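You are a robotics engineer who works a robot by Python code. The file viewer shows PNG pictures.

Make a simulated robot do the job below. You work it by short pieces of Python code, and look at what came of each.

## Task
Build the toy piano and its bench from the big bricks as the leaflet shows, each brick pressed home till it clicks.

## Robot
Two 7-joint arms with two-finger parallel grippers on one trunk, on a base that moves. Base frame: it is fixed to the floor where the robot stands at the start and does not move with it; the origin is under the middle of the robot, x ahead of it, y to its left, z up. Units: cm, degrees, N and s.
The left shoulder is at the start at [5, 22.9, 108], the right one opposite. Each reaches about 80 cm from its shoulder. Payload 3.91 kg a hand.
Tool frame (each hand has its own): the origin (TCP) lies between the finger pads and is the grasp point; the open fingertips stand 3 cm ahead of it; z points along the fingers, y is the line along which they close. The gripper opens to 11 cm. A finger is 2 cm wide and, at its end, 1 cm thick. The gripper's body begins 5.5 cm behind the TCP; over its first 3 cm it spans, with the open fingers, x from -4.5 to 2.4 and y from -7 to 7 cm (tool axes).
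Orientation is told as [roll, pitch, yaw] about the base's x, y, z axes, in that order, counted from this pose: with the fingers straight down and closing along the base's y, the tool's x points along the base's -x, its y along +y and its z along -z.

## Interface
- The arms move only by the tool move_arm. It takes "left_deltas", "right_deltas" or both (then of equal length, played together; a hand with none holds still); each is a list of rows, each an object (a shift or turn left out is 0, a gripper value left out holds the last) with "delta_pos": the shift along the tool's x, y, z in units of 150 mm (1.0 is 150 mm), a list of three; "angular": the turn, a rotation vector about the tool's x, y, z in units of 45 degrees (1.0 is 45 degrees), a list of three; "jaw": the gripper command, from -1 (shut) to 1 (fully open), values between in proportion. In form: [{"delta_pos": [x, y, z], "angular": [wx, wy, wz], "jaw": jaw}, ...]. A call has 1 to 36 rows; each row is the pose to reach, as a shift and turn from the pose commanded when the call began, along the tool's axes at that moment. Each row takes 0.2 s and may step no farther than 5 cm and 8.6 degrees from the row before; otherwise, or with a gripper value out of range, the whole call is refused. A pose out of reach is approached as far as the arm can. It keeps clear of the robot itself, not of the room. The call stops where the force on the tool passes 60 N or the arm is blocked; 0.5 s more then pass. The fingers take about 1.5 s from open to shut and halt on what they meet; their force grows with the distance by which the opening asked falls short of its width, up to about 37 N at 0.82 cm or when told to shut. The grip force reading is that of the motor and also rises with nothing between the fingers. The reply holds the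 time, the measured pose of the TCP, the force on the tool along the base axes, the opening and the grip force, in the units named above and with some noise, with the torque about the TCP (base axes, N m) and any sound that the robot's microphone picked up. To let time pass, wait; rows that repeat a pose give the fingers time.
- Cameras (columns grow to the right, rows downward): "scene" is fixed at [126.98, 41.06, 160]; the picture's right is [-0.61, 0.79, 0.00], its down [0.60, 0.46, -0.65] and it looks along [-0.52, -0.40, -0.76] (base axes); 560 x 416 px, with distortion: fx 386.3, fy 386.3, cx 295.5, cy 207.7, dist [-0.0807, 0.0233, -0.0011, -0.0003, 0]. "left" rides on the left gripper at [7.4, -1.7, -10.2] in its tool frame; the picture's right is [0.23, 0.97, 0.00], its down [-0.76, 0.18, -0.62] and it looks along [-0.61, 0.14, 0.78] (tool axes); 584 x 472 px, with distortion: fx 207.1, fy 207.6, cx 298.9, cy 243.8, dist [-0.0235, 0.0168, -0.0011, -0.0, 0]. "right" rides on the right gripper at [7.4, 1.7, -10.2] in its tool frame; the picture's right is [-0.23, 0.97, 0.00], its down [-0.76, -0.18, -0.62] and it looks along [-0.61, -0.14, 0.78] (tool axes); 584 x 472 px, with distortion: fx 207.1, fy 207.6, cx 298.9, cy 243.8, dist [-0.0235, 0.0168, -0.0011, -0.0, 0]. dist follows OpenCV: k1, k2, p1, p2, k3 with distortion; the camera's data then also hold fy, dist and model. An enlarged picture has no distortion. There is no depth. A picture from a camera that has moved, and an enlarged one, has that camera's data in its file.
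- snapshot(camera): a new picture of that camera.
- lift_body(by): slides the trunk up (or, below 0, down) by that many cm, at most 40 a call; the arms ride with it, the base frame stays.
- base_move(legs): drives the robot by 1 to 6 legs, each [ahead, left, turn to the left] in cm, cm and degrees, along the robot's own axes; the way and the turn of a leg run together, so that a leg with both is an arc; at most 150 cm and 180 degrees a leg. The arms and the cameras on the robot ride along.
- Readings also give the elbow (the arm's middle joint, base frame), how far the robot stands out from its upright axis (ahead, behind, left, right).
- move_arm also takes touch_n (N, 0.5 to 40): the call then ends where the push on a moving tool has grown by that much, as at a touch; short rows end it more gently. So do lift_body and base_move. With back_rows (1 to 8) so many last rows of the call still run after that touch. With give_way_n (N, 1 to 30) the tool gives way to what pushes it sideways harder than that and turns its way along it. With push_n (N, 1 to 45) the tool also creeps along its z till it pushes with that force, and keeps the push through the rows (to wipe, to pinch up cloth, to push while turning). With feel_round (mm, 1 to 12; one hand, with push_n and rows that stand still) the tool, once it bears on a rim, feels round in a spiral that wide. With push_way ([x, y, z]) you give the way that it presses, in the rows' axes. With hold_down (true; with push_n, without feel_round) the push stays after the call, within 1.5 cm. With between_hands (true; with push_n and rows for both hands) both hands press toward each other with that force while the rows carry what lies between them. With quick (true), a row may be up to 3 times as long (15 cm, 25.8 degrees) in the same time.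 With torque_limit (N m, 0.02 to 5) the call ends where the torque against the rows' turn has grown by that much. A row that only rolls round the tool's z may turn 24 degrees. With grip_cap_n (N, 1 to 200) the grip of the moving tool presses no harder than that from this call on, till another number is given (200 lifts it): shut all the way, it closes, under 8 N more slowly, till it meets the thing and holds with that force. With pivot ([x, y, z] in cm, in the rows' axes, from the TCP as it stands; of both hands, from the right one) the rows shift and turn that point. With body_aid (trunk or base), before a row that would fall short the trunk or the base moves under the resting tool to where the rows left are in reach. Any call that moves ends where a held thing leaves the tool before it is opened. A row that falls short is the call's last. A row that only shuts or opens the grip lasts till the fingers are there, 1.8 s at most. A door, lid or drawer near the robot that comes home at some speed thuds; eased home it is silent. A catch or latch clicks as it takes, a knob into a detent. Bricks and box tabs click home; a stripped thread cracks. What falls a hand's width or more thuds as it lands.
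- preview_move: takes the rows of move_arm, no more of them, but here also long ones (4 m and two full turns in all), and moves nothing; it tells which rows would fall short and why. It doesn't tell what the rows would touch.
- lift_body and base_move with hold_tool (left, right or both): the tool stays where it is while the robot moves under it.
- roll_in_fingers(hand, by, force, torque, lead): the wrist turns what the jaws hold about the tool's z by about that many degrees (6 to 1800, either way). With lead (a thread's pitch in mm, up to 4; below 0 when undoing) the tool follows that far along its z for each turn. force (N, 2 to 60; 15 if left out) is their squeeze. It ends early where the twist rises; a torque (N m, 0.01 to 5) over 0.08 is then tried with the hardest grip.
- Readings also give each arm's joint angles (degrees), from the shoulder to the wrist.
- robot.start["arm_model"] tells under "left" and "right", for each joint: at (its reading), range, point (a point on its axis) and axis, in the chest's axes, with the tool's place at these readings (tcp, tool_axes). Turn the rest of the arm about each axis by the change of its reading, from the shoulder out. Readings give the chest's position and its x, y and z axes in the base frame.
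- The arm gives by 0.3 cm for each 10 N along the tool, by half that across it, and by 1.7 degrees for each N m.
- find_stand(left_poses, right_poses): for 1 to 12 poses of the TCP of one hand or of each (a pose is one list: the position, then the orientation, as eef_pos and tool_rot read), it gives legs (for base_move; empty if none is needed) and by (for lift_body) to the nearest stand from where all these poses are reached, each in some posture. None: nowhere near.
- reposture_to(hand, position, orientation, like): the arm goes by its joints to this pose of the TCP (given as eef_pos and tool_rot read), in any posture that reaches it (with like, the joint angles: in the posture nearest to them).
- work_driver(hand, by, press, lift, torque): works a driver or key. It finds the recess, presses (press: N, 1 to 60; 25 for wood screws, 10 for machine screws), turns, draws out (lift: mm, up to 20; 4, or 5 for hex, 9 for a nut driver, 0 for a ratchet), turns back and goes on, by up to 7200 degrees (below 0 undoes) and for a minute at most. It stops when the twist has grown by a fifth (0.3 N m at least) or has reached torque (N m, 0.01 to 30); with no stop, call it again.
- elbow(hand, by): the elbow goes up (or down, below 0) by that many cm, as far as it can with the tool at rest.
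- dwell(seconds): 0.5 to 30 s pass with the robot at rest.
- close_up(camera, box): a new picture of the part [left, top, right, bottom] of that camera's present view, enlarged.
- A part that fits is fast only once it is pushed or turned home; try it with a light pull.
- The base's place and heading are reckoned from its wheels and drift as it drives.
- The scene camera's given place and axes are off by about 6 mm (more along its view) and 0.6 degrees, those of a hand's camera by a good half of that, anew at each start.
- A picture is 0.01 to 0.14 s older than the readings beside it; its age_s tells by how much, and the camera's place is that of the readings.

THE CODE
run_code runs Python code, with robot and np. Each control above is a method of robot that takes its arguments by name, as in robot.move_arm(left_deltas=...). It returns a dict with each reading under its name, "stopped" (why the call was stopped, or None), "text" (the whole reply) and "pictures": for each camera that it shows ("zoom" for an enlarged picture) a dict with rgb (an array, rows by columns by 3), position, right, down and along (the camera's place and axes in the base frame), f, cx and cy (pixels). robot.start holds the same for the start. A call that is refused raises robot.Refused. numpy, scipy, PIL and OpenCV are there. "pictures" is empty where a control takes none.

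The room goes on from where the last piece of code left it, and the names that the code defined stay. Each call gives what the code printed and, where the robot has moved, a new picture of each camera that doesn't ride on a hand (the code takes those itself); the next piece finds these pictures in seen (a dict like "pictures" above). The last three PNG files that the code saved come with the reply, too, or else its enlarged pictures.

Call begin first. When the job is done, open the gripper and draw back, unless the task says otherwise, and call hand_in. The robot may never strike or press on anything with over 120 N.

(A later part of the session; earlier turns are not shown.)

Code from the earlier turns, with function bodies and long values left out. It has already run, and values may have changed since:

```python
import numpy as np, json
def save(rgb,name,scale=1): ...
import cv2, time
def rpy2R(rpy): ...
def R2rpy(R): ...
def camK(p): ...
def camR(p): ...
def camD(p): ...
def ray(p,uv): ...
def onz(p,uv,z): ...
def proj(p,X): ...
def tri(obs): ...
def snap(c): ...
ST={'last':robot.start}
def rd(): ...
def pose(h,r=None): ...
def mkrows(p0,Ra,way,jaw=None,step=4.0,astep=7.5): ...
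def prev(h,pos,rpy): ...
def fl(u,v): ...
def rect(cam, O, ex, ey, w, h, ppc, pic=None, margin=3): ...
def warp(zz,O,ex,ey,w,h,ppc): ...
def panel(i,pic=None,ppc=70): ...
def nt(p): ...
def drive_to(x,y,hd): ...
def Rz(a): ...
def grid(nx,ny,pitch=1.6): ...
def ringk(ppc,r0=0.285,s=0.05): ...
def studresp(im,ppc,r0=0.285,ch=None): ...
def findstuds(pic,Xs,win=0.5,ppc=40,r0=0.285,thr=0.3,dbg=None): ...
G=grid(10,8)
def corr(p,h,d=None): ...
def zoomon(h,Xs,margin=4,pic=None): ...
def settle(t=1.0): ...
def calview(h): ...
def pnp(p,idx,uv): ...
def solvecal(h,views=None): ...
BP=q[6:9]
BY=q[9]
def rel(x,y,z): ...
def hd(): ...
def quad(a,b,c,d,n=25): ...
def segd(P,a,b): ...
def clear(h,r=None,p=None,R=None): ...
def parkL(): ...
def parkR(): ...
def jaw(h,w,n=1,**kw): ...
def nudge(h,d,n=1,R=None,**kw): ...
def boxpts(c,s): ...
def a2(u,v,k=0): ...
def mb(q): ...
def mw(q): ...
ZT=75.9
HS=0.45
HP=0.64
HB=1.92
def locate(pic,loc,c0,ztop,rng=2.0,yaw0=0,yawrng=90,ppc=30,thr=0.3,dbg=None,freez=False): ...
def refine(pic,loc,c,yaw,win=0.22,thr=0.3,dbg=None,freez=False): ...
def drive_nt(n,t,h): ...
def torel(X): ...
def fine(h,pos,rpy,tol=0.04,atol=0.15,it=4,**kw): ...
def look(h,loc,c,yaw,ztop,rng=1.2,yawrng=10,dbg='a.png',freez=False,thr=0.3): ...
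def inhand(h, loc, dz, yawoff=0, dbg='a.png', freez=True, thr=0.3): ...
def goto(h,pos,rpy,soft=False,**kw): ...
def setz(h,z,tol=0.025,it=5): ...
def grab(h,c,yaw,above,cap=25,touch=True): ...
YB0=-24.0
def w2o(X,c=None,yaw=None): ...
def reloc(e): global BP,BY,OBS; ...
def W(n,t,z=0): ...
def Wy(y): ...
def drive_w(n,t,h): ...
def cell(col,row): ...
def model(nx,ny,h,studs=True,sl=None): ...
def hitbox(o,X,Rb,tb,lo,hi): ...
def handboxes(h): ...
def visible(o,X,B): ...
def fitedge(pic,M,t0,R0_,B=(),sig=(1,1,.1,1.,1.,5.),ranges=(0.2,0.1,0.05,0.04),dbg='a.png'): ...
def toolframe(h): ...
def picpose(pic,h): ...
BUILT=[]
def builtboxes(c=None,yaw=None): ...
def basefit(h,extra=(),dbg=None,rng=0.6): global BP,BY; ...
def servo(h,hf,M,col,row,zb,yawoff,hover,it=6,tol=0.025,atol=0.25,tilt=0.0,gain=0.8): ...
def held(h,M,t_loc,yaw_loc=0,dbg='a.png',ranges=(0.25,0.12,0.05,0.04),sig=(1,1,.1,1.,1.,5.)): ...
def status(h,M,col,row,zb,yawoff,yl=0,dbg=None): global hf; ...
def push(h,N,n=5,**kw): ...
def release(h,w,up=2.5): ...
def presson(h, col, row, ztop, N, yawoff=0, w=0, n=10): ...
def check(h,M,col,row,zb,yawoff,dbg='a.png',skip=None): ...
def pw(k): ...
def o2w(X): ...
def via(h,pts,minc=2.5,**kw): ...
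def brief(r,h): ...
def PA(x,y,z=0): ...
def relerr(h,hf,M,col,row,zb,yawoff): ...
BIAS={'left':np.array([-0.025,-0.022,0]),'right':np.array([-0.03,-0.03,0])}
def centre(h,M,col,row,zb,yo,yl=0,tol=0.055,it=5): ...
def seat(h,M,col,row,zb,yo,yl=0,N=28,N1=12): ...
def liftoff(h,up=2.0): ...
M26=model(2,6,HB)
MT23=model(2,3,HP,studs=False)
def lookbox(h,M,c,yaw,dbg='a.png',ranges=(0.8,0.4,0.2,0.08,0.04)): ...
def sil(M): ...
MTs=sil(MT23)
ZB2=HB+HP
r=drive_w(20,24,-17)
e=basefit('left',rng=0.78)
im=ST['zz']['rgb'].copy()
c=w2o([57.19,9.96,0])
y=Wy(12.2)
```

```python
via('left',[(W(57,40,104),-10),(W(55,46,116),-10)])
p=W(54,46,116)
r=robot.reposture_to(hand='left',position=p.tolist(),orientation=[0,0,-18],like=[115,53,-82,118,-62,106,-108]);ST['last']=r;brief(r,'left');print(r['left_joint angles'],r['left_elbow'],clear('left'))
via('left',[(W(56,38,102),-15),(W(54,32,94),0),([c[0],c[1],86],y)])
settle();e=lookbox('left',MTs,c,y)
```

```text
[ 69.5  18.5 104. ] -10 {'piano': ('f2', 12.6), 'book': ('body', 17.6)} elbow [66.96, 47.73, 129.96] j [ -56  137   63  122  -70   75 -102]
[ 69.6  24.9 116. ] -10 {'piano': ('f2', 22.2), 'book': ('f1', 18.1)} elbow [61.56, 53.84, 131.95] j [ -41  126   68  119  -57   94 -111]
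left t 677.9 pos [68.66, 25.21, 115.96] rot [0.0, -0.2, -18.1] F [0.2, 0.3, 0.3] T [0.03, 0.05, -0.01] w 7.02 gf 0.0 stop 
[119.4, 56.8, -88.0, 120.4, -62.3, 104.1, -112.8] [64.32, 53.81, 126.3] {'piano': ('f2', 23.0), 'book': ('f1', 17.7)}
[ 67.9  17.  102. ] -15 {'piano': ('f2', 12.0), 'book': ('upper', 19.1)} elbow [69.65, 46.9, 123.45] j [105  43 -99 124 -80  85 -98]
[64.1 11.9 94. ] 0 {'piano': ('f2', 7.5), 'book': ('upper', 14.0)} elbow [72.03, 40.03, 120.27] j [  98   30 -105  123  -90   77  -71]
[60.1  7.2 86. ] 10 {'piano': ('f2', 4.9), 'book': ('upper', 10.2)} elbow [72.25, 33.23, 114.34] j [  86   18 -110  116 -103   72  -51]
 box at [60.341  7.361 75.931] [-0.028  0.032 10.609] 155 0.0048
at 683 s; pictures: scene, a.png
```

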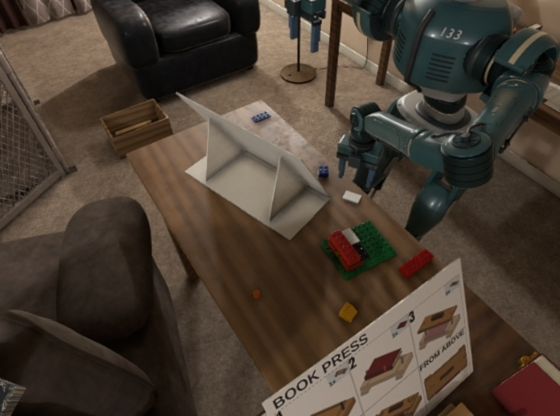

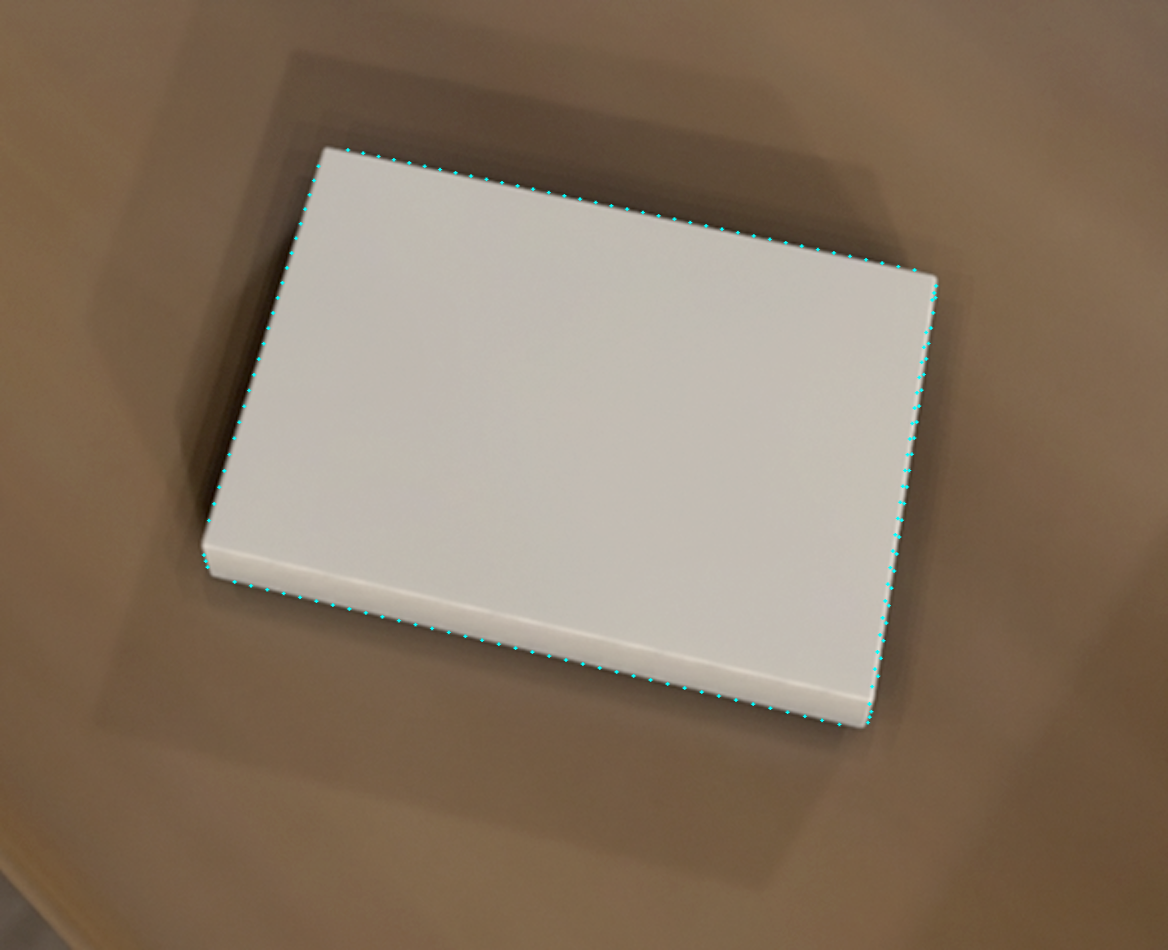

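```python
c=e['c'];y=e['yaw'];jaw('left',6.2)
via('left',[([c[0],c[1],82],y)],step=2,minc=1);settle()
e=lookbox('left',MTs,c,y,dbg=None,ranges=(0.4,0.2,0.08,0.04))
save(snap('left')['rgb'][::-1,::-1],'l.png',1.5)
ab=grab('left',e['c'],e['yaw'],0.38,cap=200,touch=True);print(ab,clear('left'))
nudge('left',[0,0,4],n=5);settle()
hf=held('left',MTs,[0,0,-3.05-ab],dbg=None,ranges=(0.35,0.15,0.06),sig=(1,1,.1,.5,.5,5))
hf=held('left',MT23,hf['tl'],ranges=(0.08,0.04),sig=(1,1,.1,.5,.5,5))
```

```text
[60.3  7.4 82. ] 11 {'piano': ('f2', 3.0), 'book': ('upper', 9.4)} elbow [71.8, 32.95, 112.48] j [  82   17 -114  113 -108   70  -50]
 box at [60.354  7.35  75.808] [ 0.005  0.046 10.46 ] 132 0.0042
touch at 78.98 F [0.3, -0.1, 0.6] stopped True
left t 695.6 pos [60.47, 7.2, 79.38] rot [0.1, 0.5, 10.1] F [-0.1, 0.3, -0.5] T [0.0, -0.02, 0.0] w 6.21 gf 0.0 stop 
left t 697.3 pos [60.47, 7.2, 79.38] rot [0.1, 0.5, 10.2] F [0.1, 0.5, 0.8] T [-0.01, 0.03, 0.02] w 4.67 gf 36.4 stop 
0.3999999999999915 {'piano': ('f2', 1.5), 'book': ('upper', 8.6)}
 held: offset [-0.042 -0.028 -3.387] tilt [ 0.01 -0.03  0.13] n 89 med 0.0005
 held: offset [-0.046 -0.03  -3.377] tilt [-0.01  0.13  0.11] n 126 med 0.002
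at 700 s; pictures: scene, l.png, a.png
```

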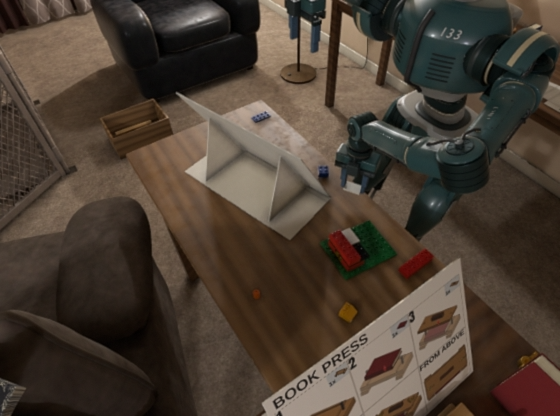

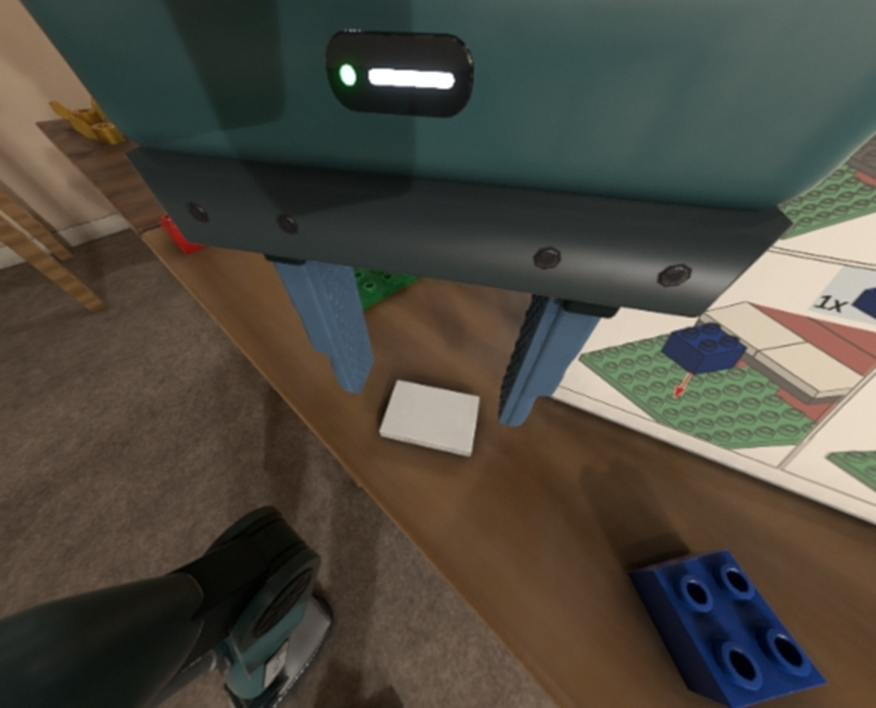

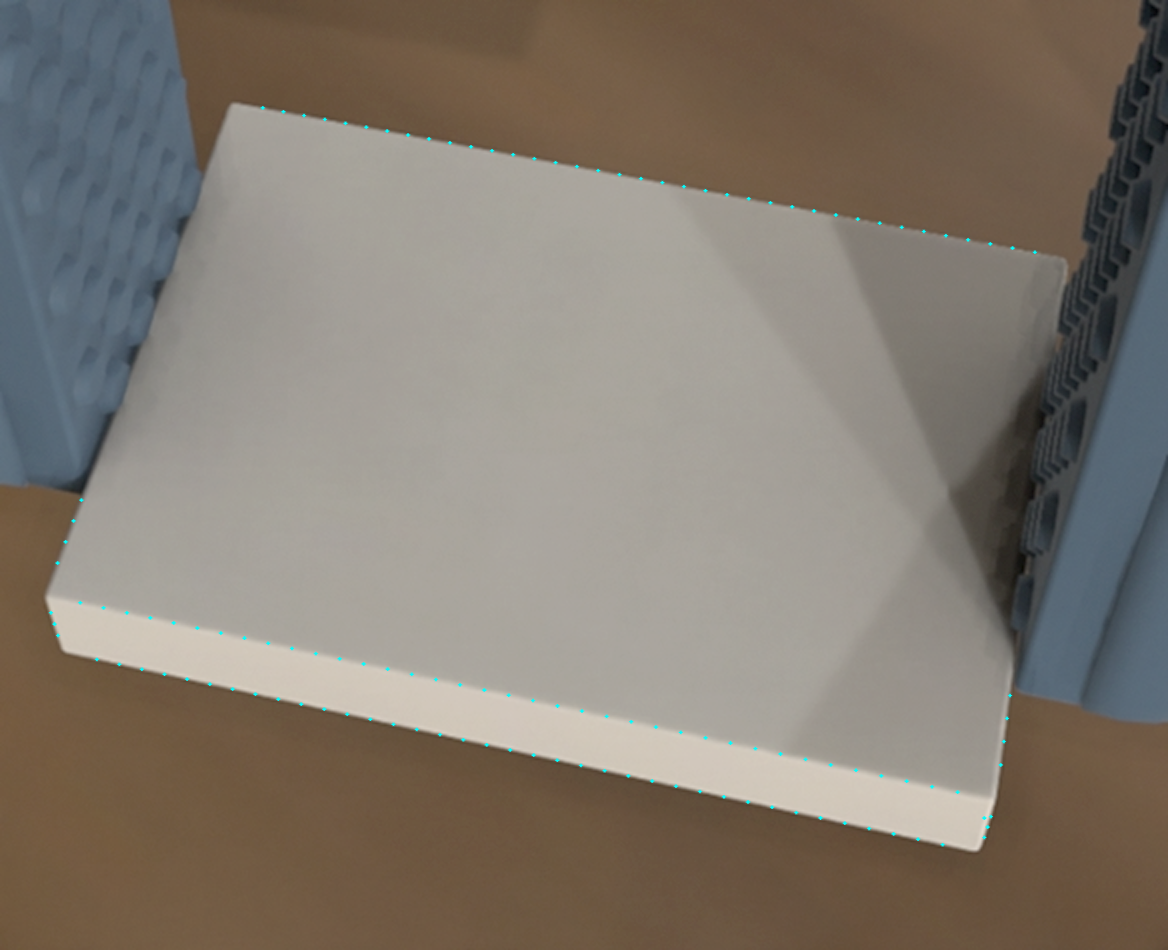

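```python
tg=BP+Rz(BY)@cell(1.9,3.75)
via('left',[(W(53,34,88),0),(W(58,42,89),BY),([tg[0],tg[1],87],BY)],minc=2)
print(servo('left',hf,MT23,1.9,3.75,ZB2,0,hover=2.8,tol=0.15,atol=0.6,gain=0.7,it=2))
print(servo('left',hf,MT23,1.9,3.75,ZB2,0,hover=0.95,tol=0.15,atol=0.5,gain=0.7,it=2));print(clear('left'),ST['last']['left_joint angles'])
print(servo('left',hf,MT23,1.9,3.58,ZB2,0,hover=0.85,tol=0.07,atol=0.4,gain=0.7,it=4))
r=nudge('left',[0,0,-0.8],n=10,touch_n=3);brief(r,'left')
d,_,_=status('left',MT23,2,3.5,ZB2,0,dbg='a.png')
if d[2]>-0.52:
    d=centre('left',MT23,2,3.5,ZB2,0)
    r=push('left',8,n=6);d,rv,_=status('left',MT23,2,3.5,ZB2,0,dbg='a.png')
```

```text
[63.8 14.1 88. ] 0 {'piano': ('f2', 6.7), 'book': ('upper', 11.4)} elbow [71.82, 41.02, 116.87] j [  92   33 -112  124 -101   72  -69]
[71.1 20.1 89. ] -26 {'piano': ('body', 10.2), 'book': ('fore', 12.1)} elbow [69.63, 48.11, 118.93] j [  97   46 -116  119  -96   69 -115]
[77.1 19.7 87. ] -26 {'piano': ('body', 8.8), 'book': ('fore', 9.0)} elbow [70.42, 46.67, 117.61] j [  93   43 -115  105  -94   68 -126]
  to go (plate axes) [ 0.233  0.117 -4.399] turn [-0.1  -0.06 -0.05] | studs 40 / 40 rms 0.005 base [74.98 17.95 76.97] -25.91
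  to go (plate axes) [-0.025 -0.15  -2.881] turn [-0.1   0.07 -0.07] | studs 40 / 40 rms 0.005 base [75.08 17.88 77.  ] -25.9
  to go (plate axes) [ 0.018 -0.072 -2.758] turn [ 0.   -0.07 -0.06] | studs 40 / 40 rms 0.005 base [74.98 17.93 76.94] -25.88
True
  to go (plate axes) [ 0.012 -0.071 -2.761] turn [ 0.   -0.06 -0.05] | studs 40 / 40 rms 0.006 base [74.98 17.92 76.93] -25.87
  to go (plate axes) [-0.049  0.078 -0.888] turn [-0.25 -0.45 -0.05] | studs 39 / 39 rms 0.005 base [75.06 17.81 77.1 ] -25.91
True
{'piano': ('body', 9.0), 'book': ('fore', 7.6)} [89.1, 40.8, -115.9, 101.1, -96.2, 64.6, -126.1]
  to go (plate axes) [ 0.218  0.068 -0.896] turn [-0.25 -0.45 -0.05] | studs 39 / 39 rms 0.005 base [75.05 17.81 77.1 ] -25.91
  to go (plate axes) [ 0.087  0.031 -0.89 ] turn [-0.21 -0.44 -0.04] | studs 39 / 39 rms 0.005 base [75.05 17.88 76.83] -25.88
  to go (plate axes) [ 0.063  0.035 -0.897] turn [ 0.41 -0.26 -0.05] | studs 39 / 39 rms 0.006 base [74.93 17.95 77.05] -25.88
  to go (plate axes) [-0.084 -0.004 -0.887] turn [-0.08 -0.18 -0.05] | studs 38 / 38 rms 0.005 base [75.15 18.06 77.05] -25.83
  to go (plate axes) [ 0.012 -0.061 -0.905] turn [-0.06  0.01 -0.07] | studs 38 / 39 rms 0.004 base [74.94 17.85 76.98] -25.99
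True
left t 716.1 pos [77.38, 19.72, 83.03] rot [0.1, -0.1, -25.8] F [0.1, -0.5, 0.4] T [-0.02, -0.01, -0.02] w 4.67 gf 36.6 stop stopped in row 10 (left hand): the force on the tool changed by as muc
 held: offset [-0.05  -0.029 -3.375] tilt [ 0.12 -0.39  0.19] n 126 med 0.0037
  to go (plate axes) [ 0.217 -0.185 -0.439] turn [-0.2   0.4  -0.16] | studs 38 / 38 rms 0.005 base [75.03 17.96 76.85] -25.91
 held: offset [-0.046 -0.032 -3.382] tilt [ 0.1  -0.42  0.18] n 126 med 0.0044
  to go (plate axes) [ 0.208 -0.176 -0.432] turn [-0.18  0.45 -0.12] | studs 39 / 39 rms 0.005 base [75.04 17.96 76.85] -25.9
 held: offset [-0.05  -0.028 -3.382] tilt [ 0.02 -0.27  0.17] n 126 med 0.004
  to go (plate axes) [ 0.074 -0.101 -0.433] turn [-0.07  0.32 -0.12] | studs 38 / 38 rms 0.005 base [74.99 17.92 76.96] -25.91
 held: offset [-0.04  -0.027 -3.404] tilt [-0.01 -0.3   0.16] n 125 med 0.0045
  to go (plate axes) [-0.018 -0.057 -0.414] turn [-0.04  0.44 -0.12] | studs 38 / 38 rms 0.006 base [75.02 17.95 76.93] -25.87
left t 720.7 pos [77.59, 19.35, 82.85] rot [0.0, -0.1, -25.8] F [-0.9, 1.6, 7.8] T [-0.02, 0.08, 0.02] w 4.67 gf 36.6 stop 
 held: offset [-0.039 -0.021 -3.405] tilt [ 0.01 -0.34  0.2 ] n 147 med 0.0043
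  to go (plate axes) [-0.051 -0.049 -0.308] turn [ 0.06  0.39 -0.14] | studs 38 / 38 rms 0.006 base [75.1  17.98 76.9 ] -25.89
at 721 s; pictures: scene, a.png
```

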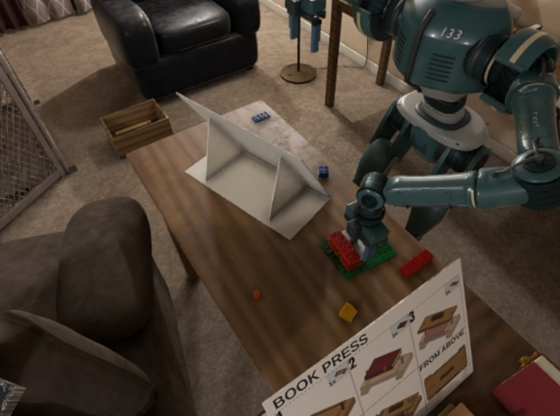

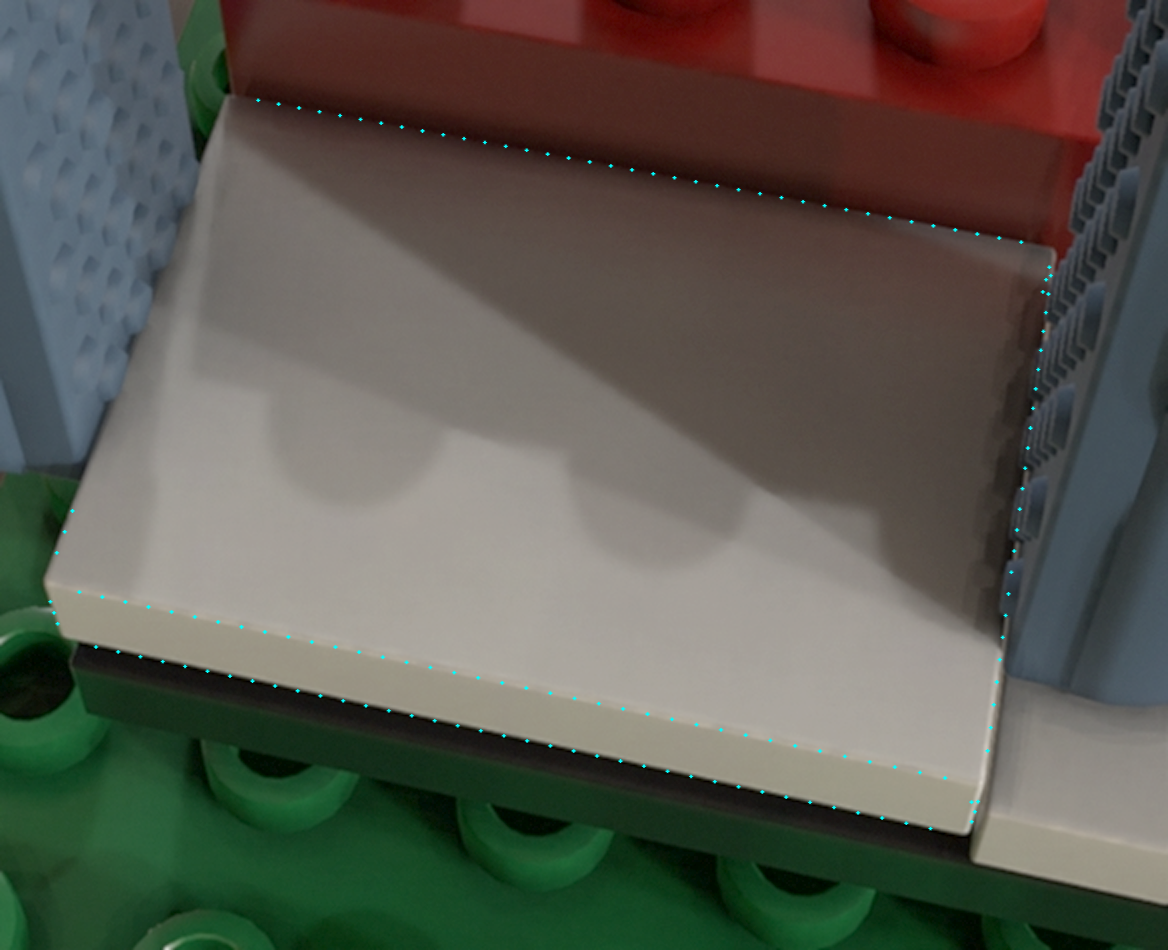

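```python
release('left',5.8,up=1.5)
check('left',MT23,2,3.5,ZB2+0.3,0,dbg=None)
r=presson('left',2,3.48,ZB2+HP+0.3,27,n=10);liftoff('left',2.5)
BUILT.append(('tileL',1,3,3,4,ZB2,HP,False))
jaw('left',11,grip_cap_n=200)
check('left',MT23,2,3.5,ZB2,0,skip='tileL',dbg=None)
zz=zoomon('left',boxpts(BP+Rz(BY)@cell(3.5,3)+[0,0,2.5],[5.5,5.5,1]));save(zz['rgb'][::-1,::-1],'a.png',1.8)
```

```text
left t 722.6 pos [77.58, 19.35, 82.86] rot [0.0, -0.1, -25.8] F [-0.1, 0.3, -0.2] T [0.01, -0.02, 0.01] w 5.74 gf 0.0 stop 
left t 723.7 pos [77.59, 19.56, 84.05] rot [0.0, -0.1, -25.8] F [-0.3, 1.0, 0.1] T [0.03, 0.02, 0.0] w 5.74 gf 0.1 stop 
 seat error (plate axes) [0.006 0.036 0.096] tilt [-0.09 -0.13  0.06] n 168 0.0059
 touch at 83.14 expected 83.19 True
left t 735.0 pos [77.58, 19.3, 82.9] rot [0.2, 0.0, -25.9] F [-3.6, 5.2, 28.1] T [0.16, 0.11, 0.01] w 0.0 gf 28.3 stop 
   >> ['heard: click']
 seat error (plate axes) [-0.038  0.003  0.16 ] tilt [0.96 1.22 0.48] n 167 0.0076
at 739 s; pictures: scene, a.png
```

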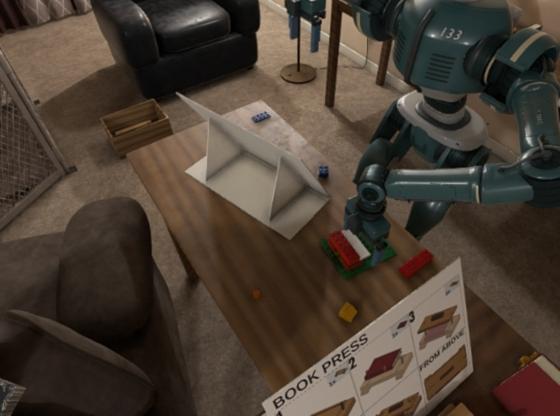

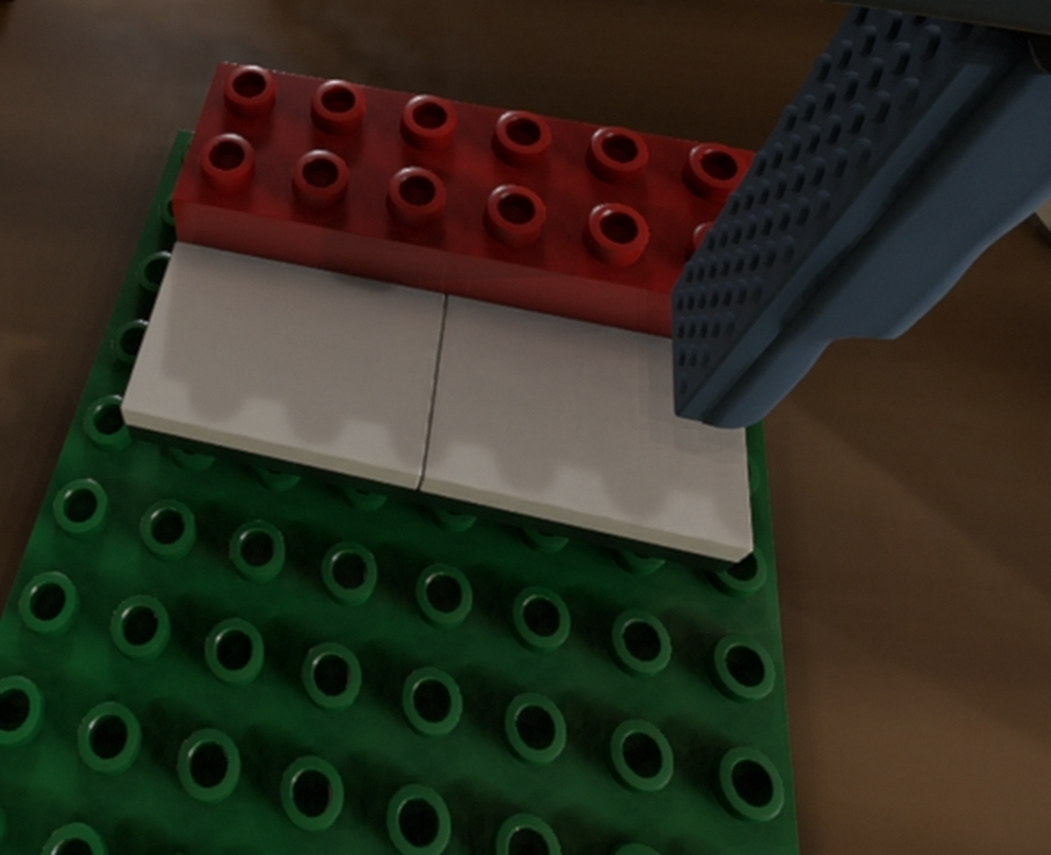

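```python
reloc(dict(c=BP,yaw=BY))
c=W(53.5,53.5);y=Wy(-17)
via('left',[(W(62,44,91),BY),(W(55,50,90),20),([c[0],c[1],88],y+90)])
settle();e=look('left',grid(6,2),c,y,ZT+HB+HS,freez=True,rng=0.75,dbg='b.png');print(e)
c=e['c'];y=e['yaw']
via('left',[([c[0],c[1],83.5],y+90)],step=2);settle()
e=look('left',grid(6,2),c,y,ZT+HB+HS,freez=True,dbg=None,rng=0.6);print(e)
ab=grab('left',e['c'],e['yaw']+90,0.45,cap=200,touch=False);print(ab,clear('left'))
nudge('left',[0,0,5],n=5);settle()
hf=held('left',M26,[0,0,-3.1-ab],dbg='a.png')
```

```text
[75.7 20.8 91. ] -26 {'piano': ('body', 9.9), 'book': ('fore', 11.2)} elbow [69.14, 48.71, 118.83] j [  96   47 -111  111  -92   73 -125]
[71.  28.7 90. ] 20 {'piano': ('body', 18.7), 'book': ('body', 11.0)} elbow [63.61, 57.05, 117.64] j [  96   65 -114  126  -99   74  -81]
[70.7 32.5 88. ] 71 {'piano': ('cam', 20.1), 'book': ('body', 8.4)} elbow [60.69, 59.51, 116.62] j [  91   72 -113  126 -104   72  -35]
{'c': array([70.723, 32.575, 78.208]), 'yaw': np.float64(-17.932705293461673), 'n': 12, 'rms': 0.003, 'score': 0.73}
[70.7 32.6 83.5] 72 {'piano': ('cam', 19.3), 'book': ('f2', 8.2)} elbow [61.97, 58.33, 115.02] j [  84   69 -115  122 -109   66  -32]
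{'c': array([70.584, 32.517, 78.239]), 'yaw': np.float64(-17.83980169219301), 'n': 12, 'rms': 0.006, 'score': 0.73}
left t 756.0 pos [70.78, 32.5, 79.51] rot [-0.1, 0.2, 72.5] F [-0.5, 0.6, -0.1] T [0.01, 0.01, -0.01] w 10.99 gf 0.0 stop 
left t 757.7 pos [70.78, 32.5, 79.52] rot [-0.1, 0.2, 72.5] F [0.3, 0.4, 0.6] T [-0.01, 0.02, -0.04] w 9.44 gf 36.6 stop 
0.4899999999999949 {'piano': ('cam', 19.0), 'book': ('f2', 6.6)}
 held: offset [ 0.194 -0.024 -3.655] tilt [ 0.11 -0.64 -0.13] n 596 med 0.0086
at 760 s; pictures: scene, b.png, a.png
```

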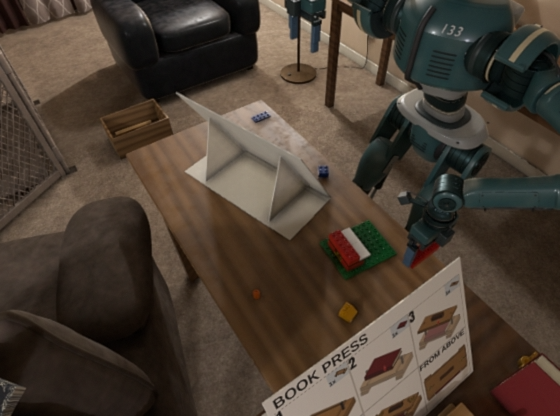

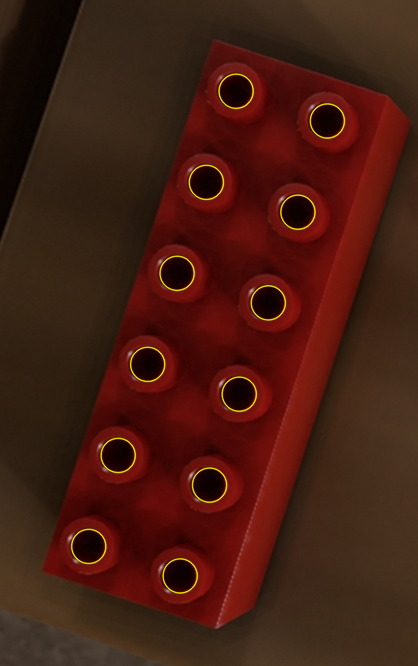

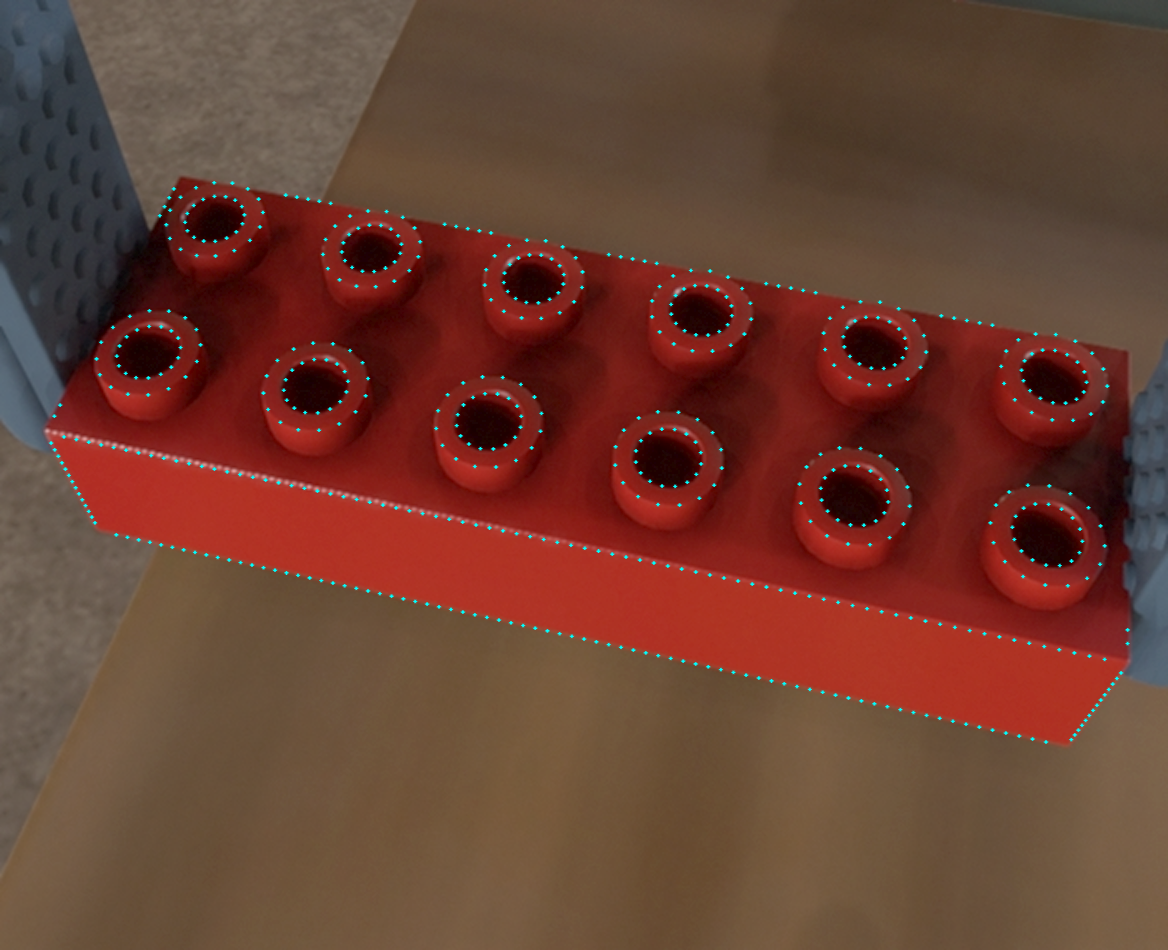

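```python
ZB3=HB+HP+HB;BIAS['left']=np.array([-0.045,-0.04,0])
tg=BP+Rz(BY)@cell(3.5,1.6)
via('left',[(W(54,51,91),60),(W(58,44,91),BY),([tg[0],tg[1],90],BY),([tg[0],tg[1],87.3],BY)])
settle();hf=held('left',M26,hf['tl'],dbg=None)
print(servo('left',hf,M26,3.5,1.5,ZB3,0,hover=HS+0.2,tol=0.08,atol=0.4,gain=0.6));print(clear('left'))
r=nudge('left',[0,0,-0.7],n=10,touch_n=3);brief(r,'left')
d,_,_=status('left',M26,3.5,1.5,ZB3,0,dbg='a.png')
if d[2]>-0.52: seat('left',M26,3.5,1.5,ZB3,0,N=36,N1=14)
```

```text
[70.4 30.  91. ] 60 {'piano': ('cam', 19.1), 'book': ('body', 10.2)} elbow [62.57, 58.0, 117.11] j [  92   68 -108  128 -100   76  -42]
[71.9 22.1 91. ] -26 {'piano': ('body', 12.2), 'book': ('body', 12.0)} elbow [68.22, 50.83, 119.1] j [  96   51 -112  120  -96   73 -119]
[79.3 16.  90. ] -26 {'piano': ('body', 5.2), 'book': ('fore', 10.8)} elbow [71.09, 43.43, 117.8] j [  92   37 -108   97  -90   73 -128]
[79.3 16.  87.3] -26 {'piano': ('body', 5.5), 'book': ('fore', 9.4)} elbow [71.64, 43.14, 116.67] j [  89   36 -109   96  -93   70 -128]
 held: offset [ 0.19  -0.023 -3.651] tilt [ 0.23 -0.41 -0.08] n 595 med 0.0053
  to go (plate axes) [-0.095 -0.207 -2.582] turn [-0.05  0.45  0.32] | studs 31 / 31 rms 0.006 base [75.03 17.73 76.97] -25.89
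  to go (plate axes) [ 0.085 -0.022 -0.528] turn [ 0.05  0.25 -0.19] | studs 32 / 32 rms 0.006 base [74.9  17.78 76.98] -25.84
  to go (plate axes) [ 0.082 -0.022 -0.625] turn [-0.06  0.25 -0.19] | studs 30 / 30 rms 0.005 base [74.98 17.87 76.98] -25.8
  to go (plate axes) [ 0.006  0.036 -0.639] turn [-0.05  0.39  0.33] | studs 30 / 30 rms 0.005 base [74.96 17.79 77.02] -25.82
True
{'piano': ('body', 5.5), 'book': ('fore', 8.8)}
left t 773.4 pos [79.14, 15.87, 84.97] rot [-0.1, 0.1, -25.9] F [0.3, 0.7, 0.3] T [-0.01, 0.02, -0.01] w 9.44 gf 36.5 stop stopped in row 8 (left hand): the force on the tool changed by as much
 held: offset [ 0.18  -0.034 -3.635] tilt [ 0.04 -0.42 -0.16] n 596 med 0.0054
  to go (plate axes) [-0.043 -0.038 -0.354] turn [ 0.11  0.45 -0.06] | studs 29 / 29 rms 0.005 base [74.97 17.76 77.03] -26.22
 held: offset [ 0.181 -0.03  -3.64 ] tilt [ 0.09 -0.38 -0.14] n 596 med 0.0054
  to go (plate axes) [-0.042 -0.042 -0.356] turn [ 0.07  0.41 -0.1 ] | studs 30 / 30 rms 0.006 base [74.97 17.74 77.03] -26.27
left t 775.9 pos [79.1, 15.83, 85.0] rot [-0.2, -0.2, -26.1] F [-0.9, 2.5, 15.2] T [0.07, 0.09, 0.02] w 9.44 gf 36.8 stop 
 held: offset [ 0.183 -0.031 -3.638] tilt [ 0.07 -0.42 -0.14] n 596 med 0.0056
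  to go (plate axes) [-0.05  -0.041 -0.316] turn [ 0.08  0.62 -0.1 ] | studs 30 / 30 rms 0.006 base [74.93 17.78 77.05] -26.42
left t 778.6 pos [79.09, 15.68, 84.7] rot [-0.1, -0.2, -26.1] F [-3.8, 8.4, 36.1] T [0.21, 0.22, -0.05] w 9.44 gf 36.8 stop 
   >> ['heard: click']
 held: offset [ 0.207 -0.023 -3.644] tilt [ 0.22 -0.72 -0.04] n 594 med 0.0056
  to go (plate axes) [-0.089 -0.043  0.026] turn [-0.19  0.94 -0.19] | studs 29 / 29 rms 0.005 base [74.95 17.7  76.92] -26.32
click
at 779 s; pictures: scene, a.png
```

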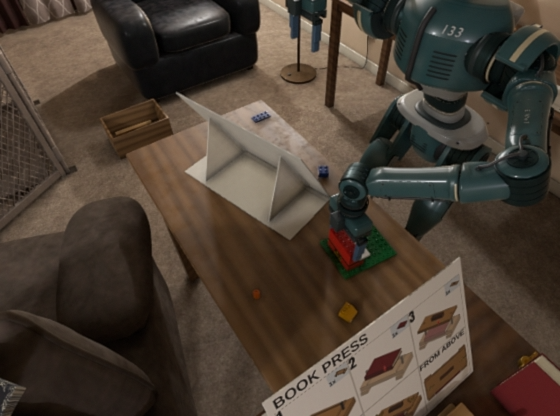

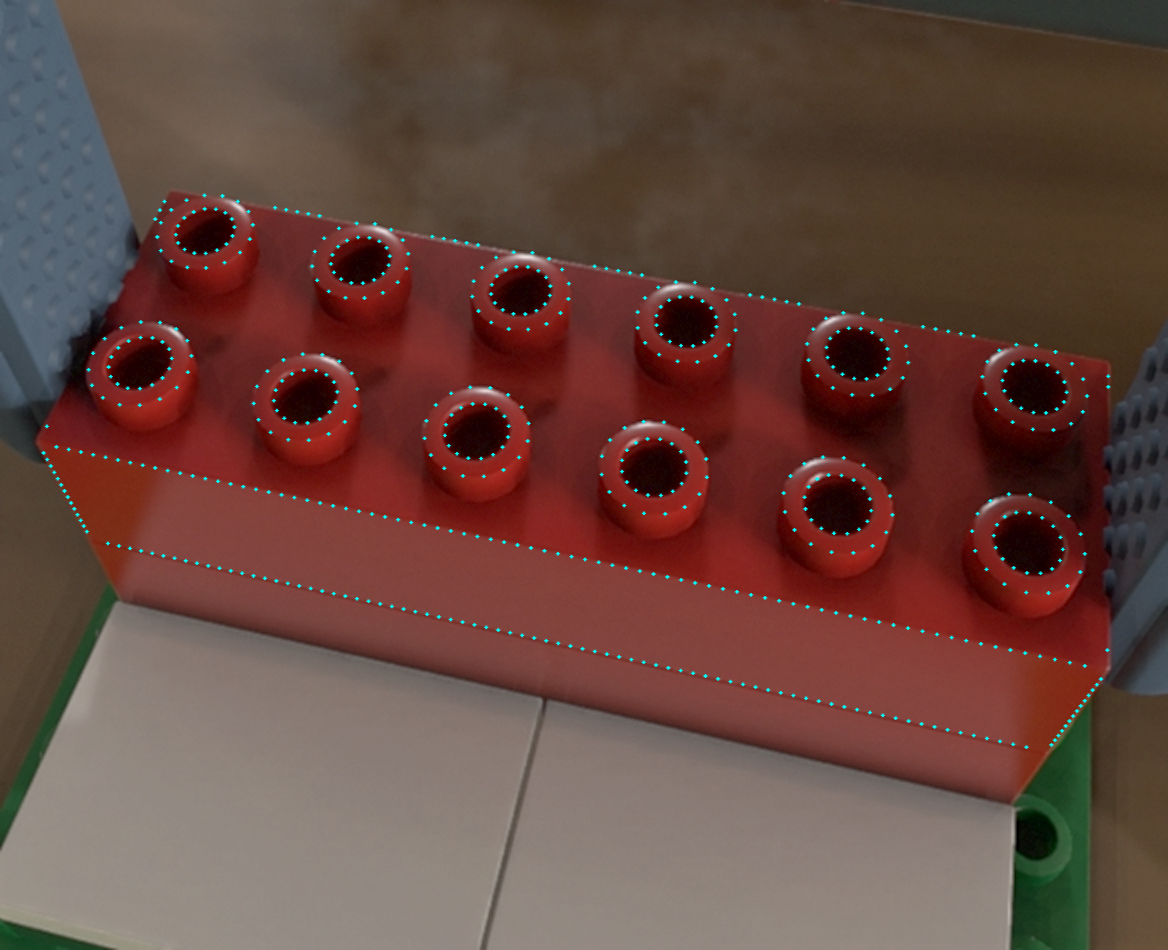

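```python
release('left',11,up=3.5)
BUILT.append(('wall2',1,6,1,2,ZB3,HB,True))
via('left',[(W(68,42,93),BY)]);settle();e=basefit('left');reloc(e)
jaw('left',5.5)
r=robot.elbow(hand='left',by=8);ST['last']=r;print(r['left_elbow'],r['left_joint angles'])
c,y=pw('slope');print(c,y)
via('left',[(W(74,45,94),0),(W(76,48,93),60),([c[0],c[1],91],y+90)],minc=3)
settle();zz=zoomon('left',boxpts([c[0],c[1],77],[3,3,1.5]));save(zz['rgb'][::-1,::-1],'b.png',1.5)
S12=grid(1,2)
e=locate(zz,S12,np.array(c)+Rz(y+90)@[-0.8,0,0],ZT+HB+HS,rng=1.0,yaw0=y+90,yawrng=15,dbg='a.png');print(e)
```

```text
left t 780.6 pos [79.23, 15.74, 84.64] rot [0.0, -0.3, -26.1] F [-0.2, 0.1, 0.0] T [-0.01, -0.02, 0.03] w 10.99 gf 0.1 stop 
left t 781.8 pos [79.14, 15.99, 87.36] rot [0.0, -0.3, -26.2] F [0.8, 0.2, 0.1] T [0.02, 0.01, 0.05] w 10.99 gf 0.0 stop 
[80.6 16.6 93. ] -26 {'piano': ('body', 5.6), 'book': ('fore', 11.4)} elbow [71.24, 44.03, 118.49] j [  94   38 -105   96  -88   77 -131]
[70.53, 40.59, 126.47] [112.1, 29.8, -131.6, 95.8, -71.3, 59.8, -134.4]
[92.443 24.238  0.   ] -2.232383685539613
[87.4 17.5 94. ] 0 {'piano': ('body', 10.4), 'book': ('body', 9.9)} elbow [71.18, 40.74, 123.73] j [ 106   31 -124   80  -70   68 -121]
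[90.3 19.6 93. ] 60 {'piano': ('cam', 10.3), 'book': ('body', 10.0)} elbow [71.58, 40.72, 123.22] j [ 103   30 -125   72  -69   68  -69]
[92.4 24.2 91. ] 88 {'piano': ('cam', 17.4), 'book': ('body', 5.4)} elbow [71.32, 42.46, 120.76] j [ 100   34 -124   68  -71   67  -47]
{'c': array([92.23 , 24.445, 78.27 ]), 'yaw': np.float64(89.82890464819707), 'n': 2, 'rms': 0.003, 'score': 0.7}
at 792 s; pictures: scene, b.png, a.png
```

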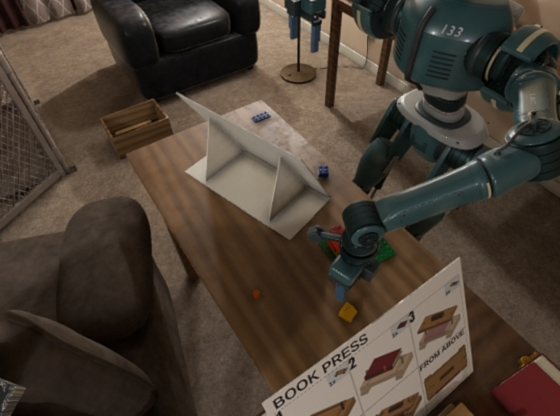

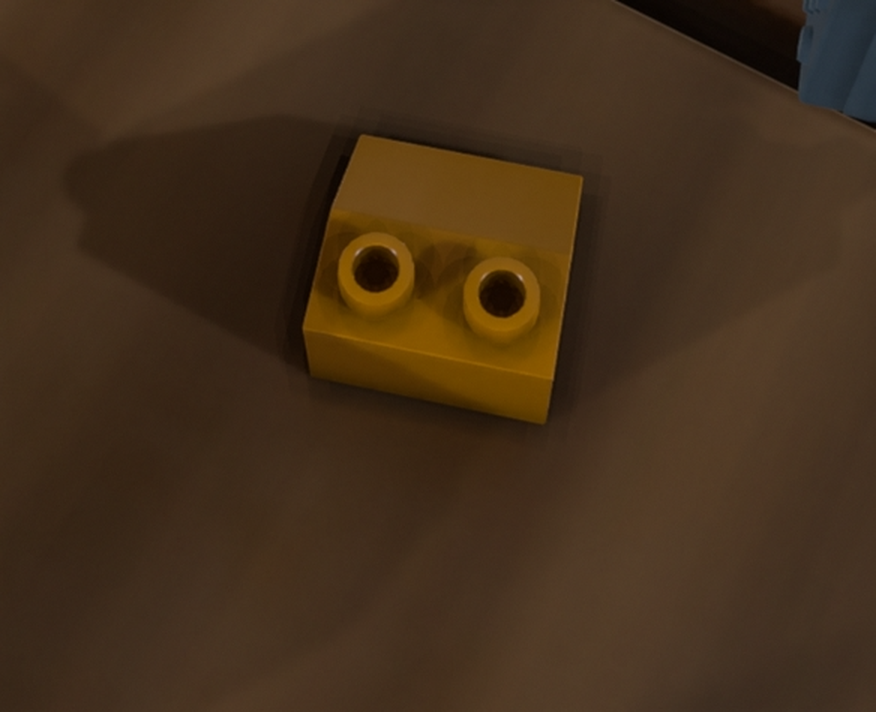

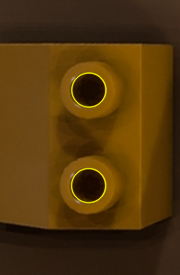

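```python
M12=model(1,2,HB)
y=e['yaw'];cs_=e['c'];c=cs_+Rz(y)@[0.65,0,0]
via('left',[([c[0],c[1],87],y),([c[0],c[1],83.5],y)],step=2,minc=2);settle()
save(snap('left')['rgb'][::-1,::-1],'l.png',1.5)
e=lookbox('left',M12,cs_,y,dbg='b.png',ranges=(0.3,0.15,0.08,0.04))
y=e['yaw'];c=e['c']+Rz(y)@[0.65,0,0]
ab=grab('left',c,y,0.6,cap=200,touch=False);print(ab,clear('left'))
nudge('left',[0,0,5],n=5);settle()
hf=held('left',M12,[-0.65,0,-3.1-ab],dbg='a.png')
```

```text
[92.2 25.1 87. ] 90 {'piano': ('cam', 18.6), 'book': ('fore', 4.7)} elbow [71.5, 42.61, 119.32] j [  95   35 -124   66  -72   64  -46]
[92.2 25.1 83.5] 90 {'piano': ('cam', 19.7), 'book': ('fore', 2.8)} elbow [71.58, 42.04, 116.72] j [  91   34 -124   64  -73   60  -47]
 box at [92.225 24.46  76.007] [-0.077 -0.105 89.563] 211 0.0051
left t 802.4 pos [92.09, 25.1, 79.64] rot [0.2, 0.0, 89.9] F [-0.3, -0.5, 1.1] T [0.02, 0.01, 0.0] w 5.55 gf 0.1 stop 
left t 804.0 pos [92.1, 25.11, 79.64] rot [0.1, 0.0, 89.3] F [0.2, -0.2, -0.1] T [-0.03, 0.0, -0.01] w 3.04 gf 36.3 stop 
0.6099999999999994 {'piano': ('cam', 20.8), 'book': ('fore', 1.7)}
 held: offset [-0.504 -0.024 -3.812] tilt [-0.12 -0.77  0.04] n 151 med 0.005
at 806 s; pictures: scene, l.png, b.png, a.png
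```

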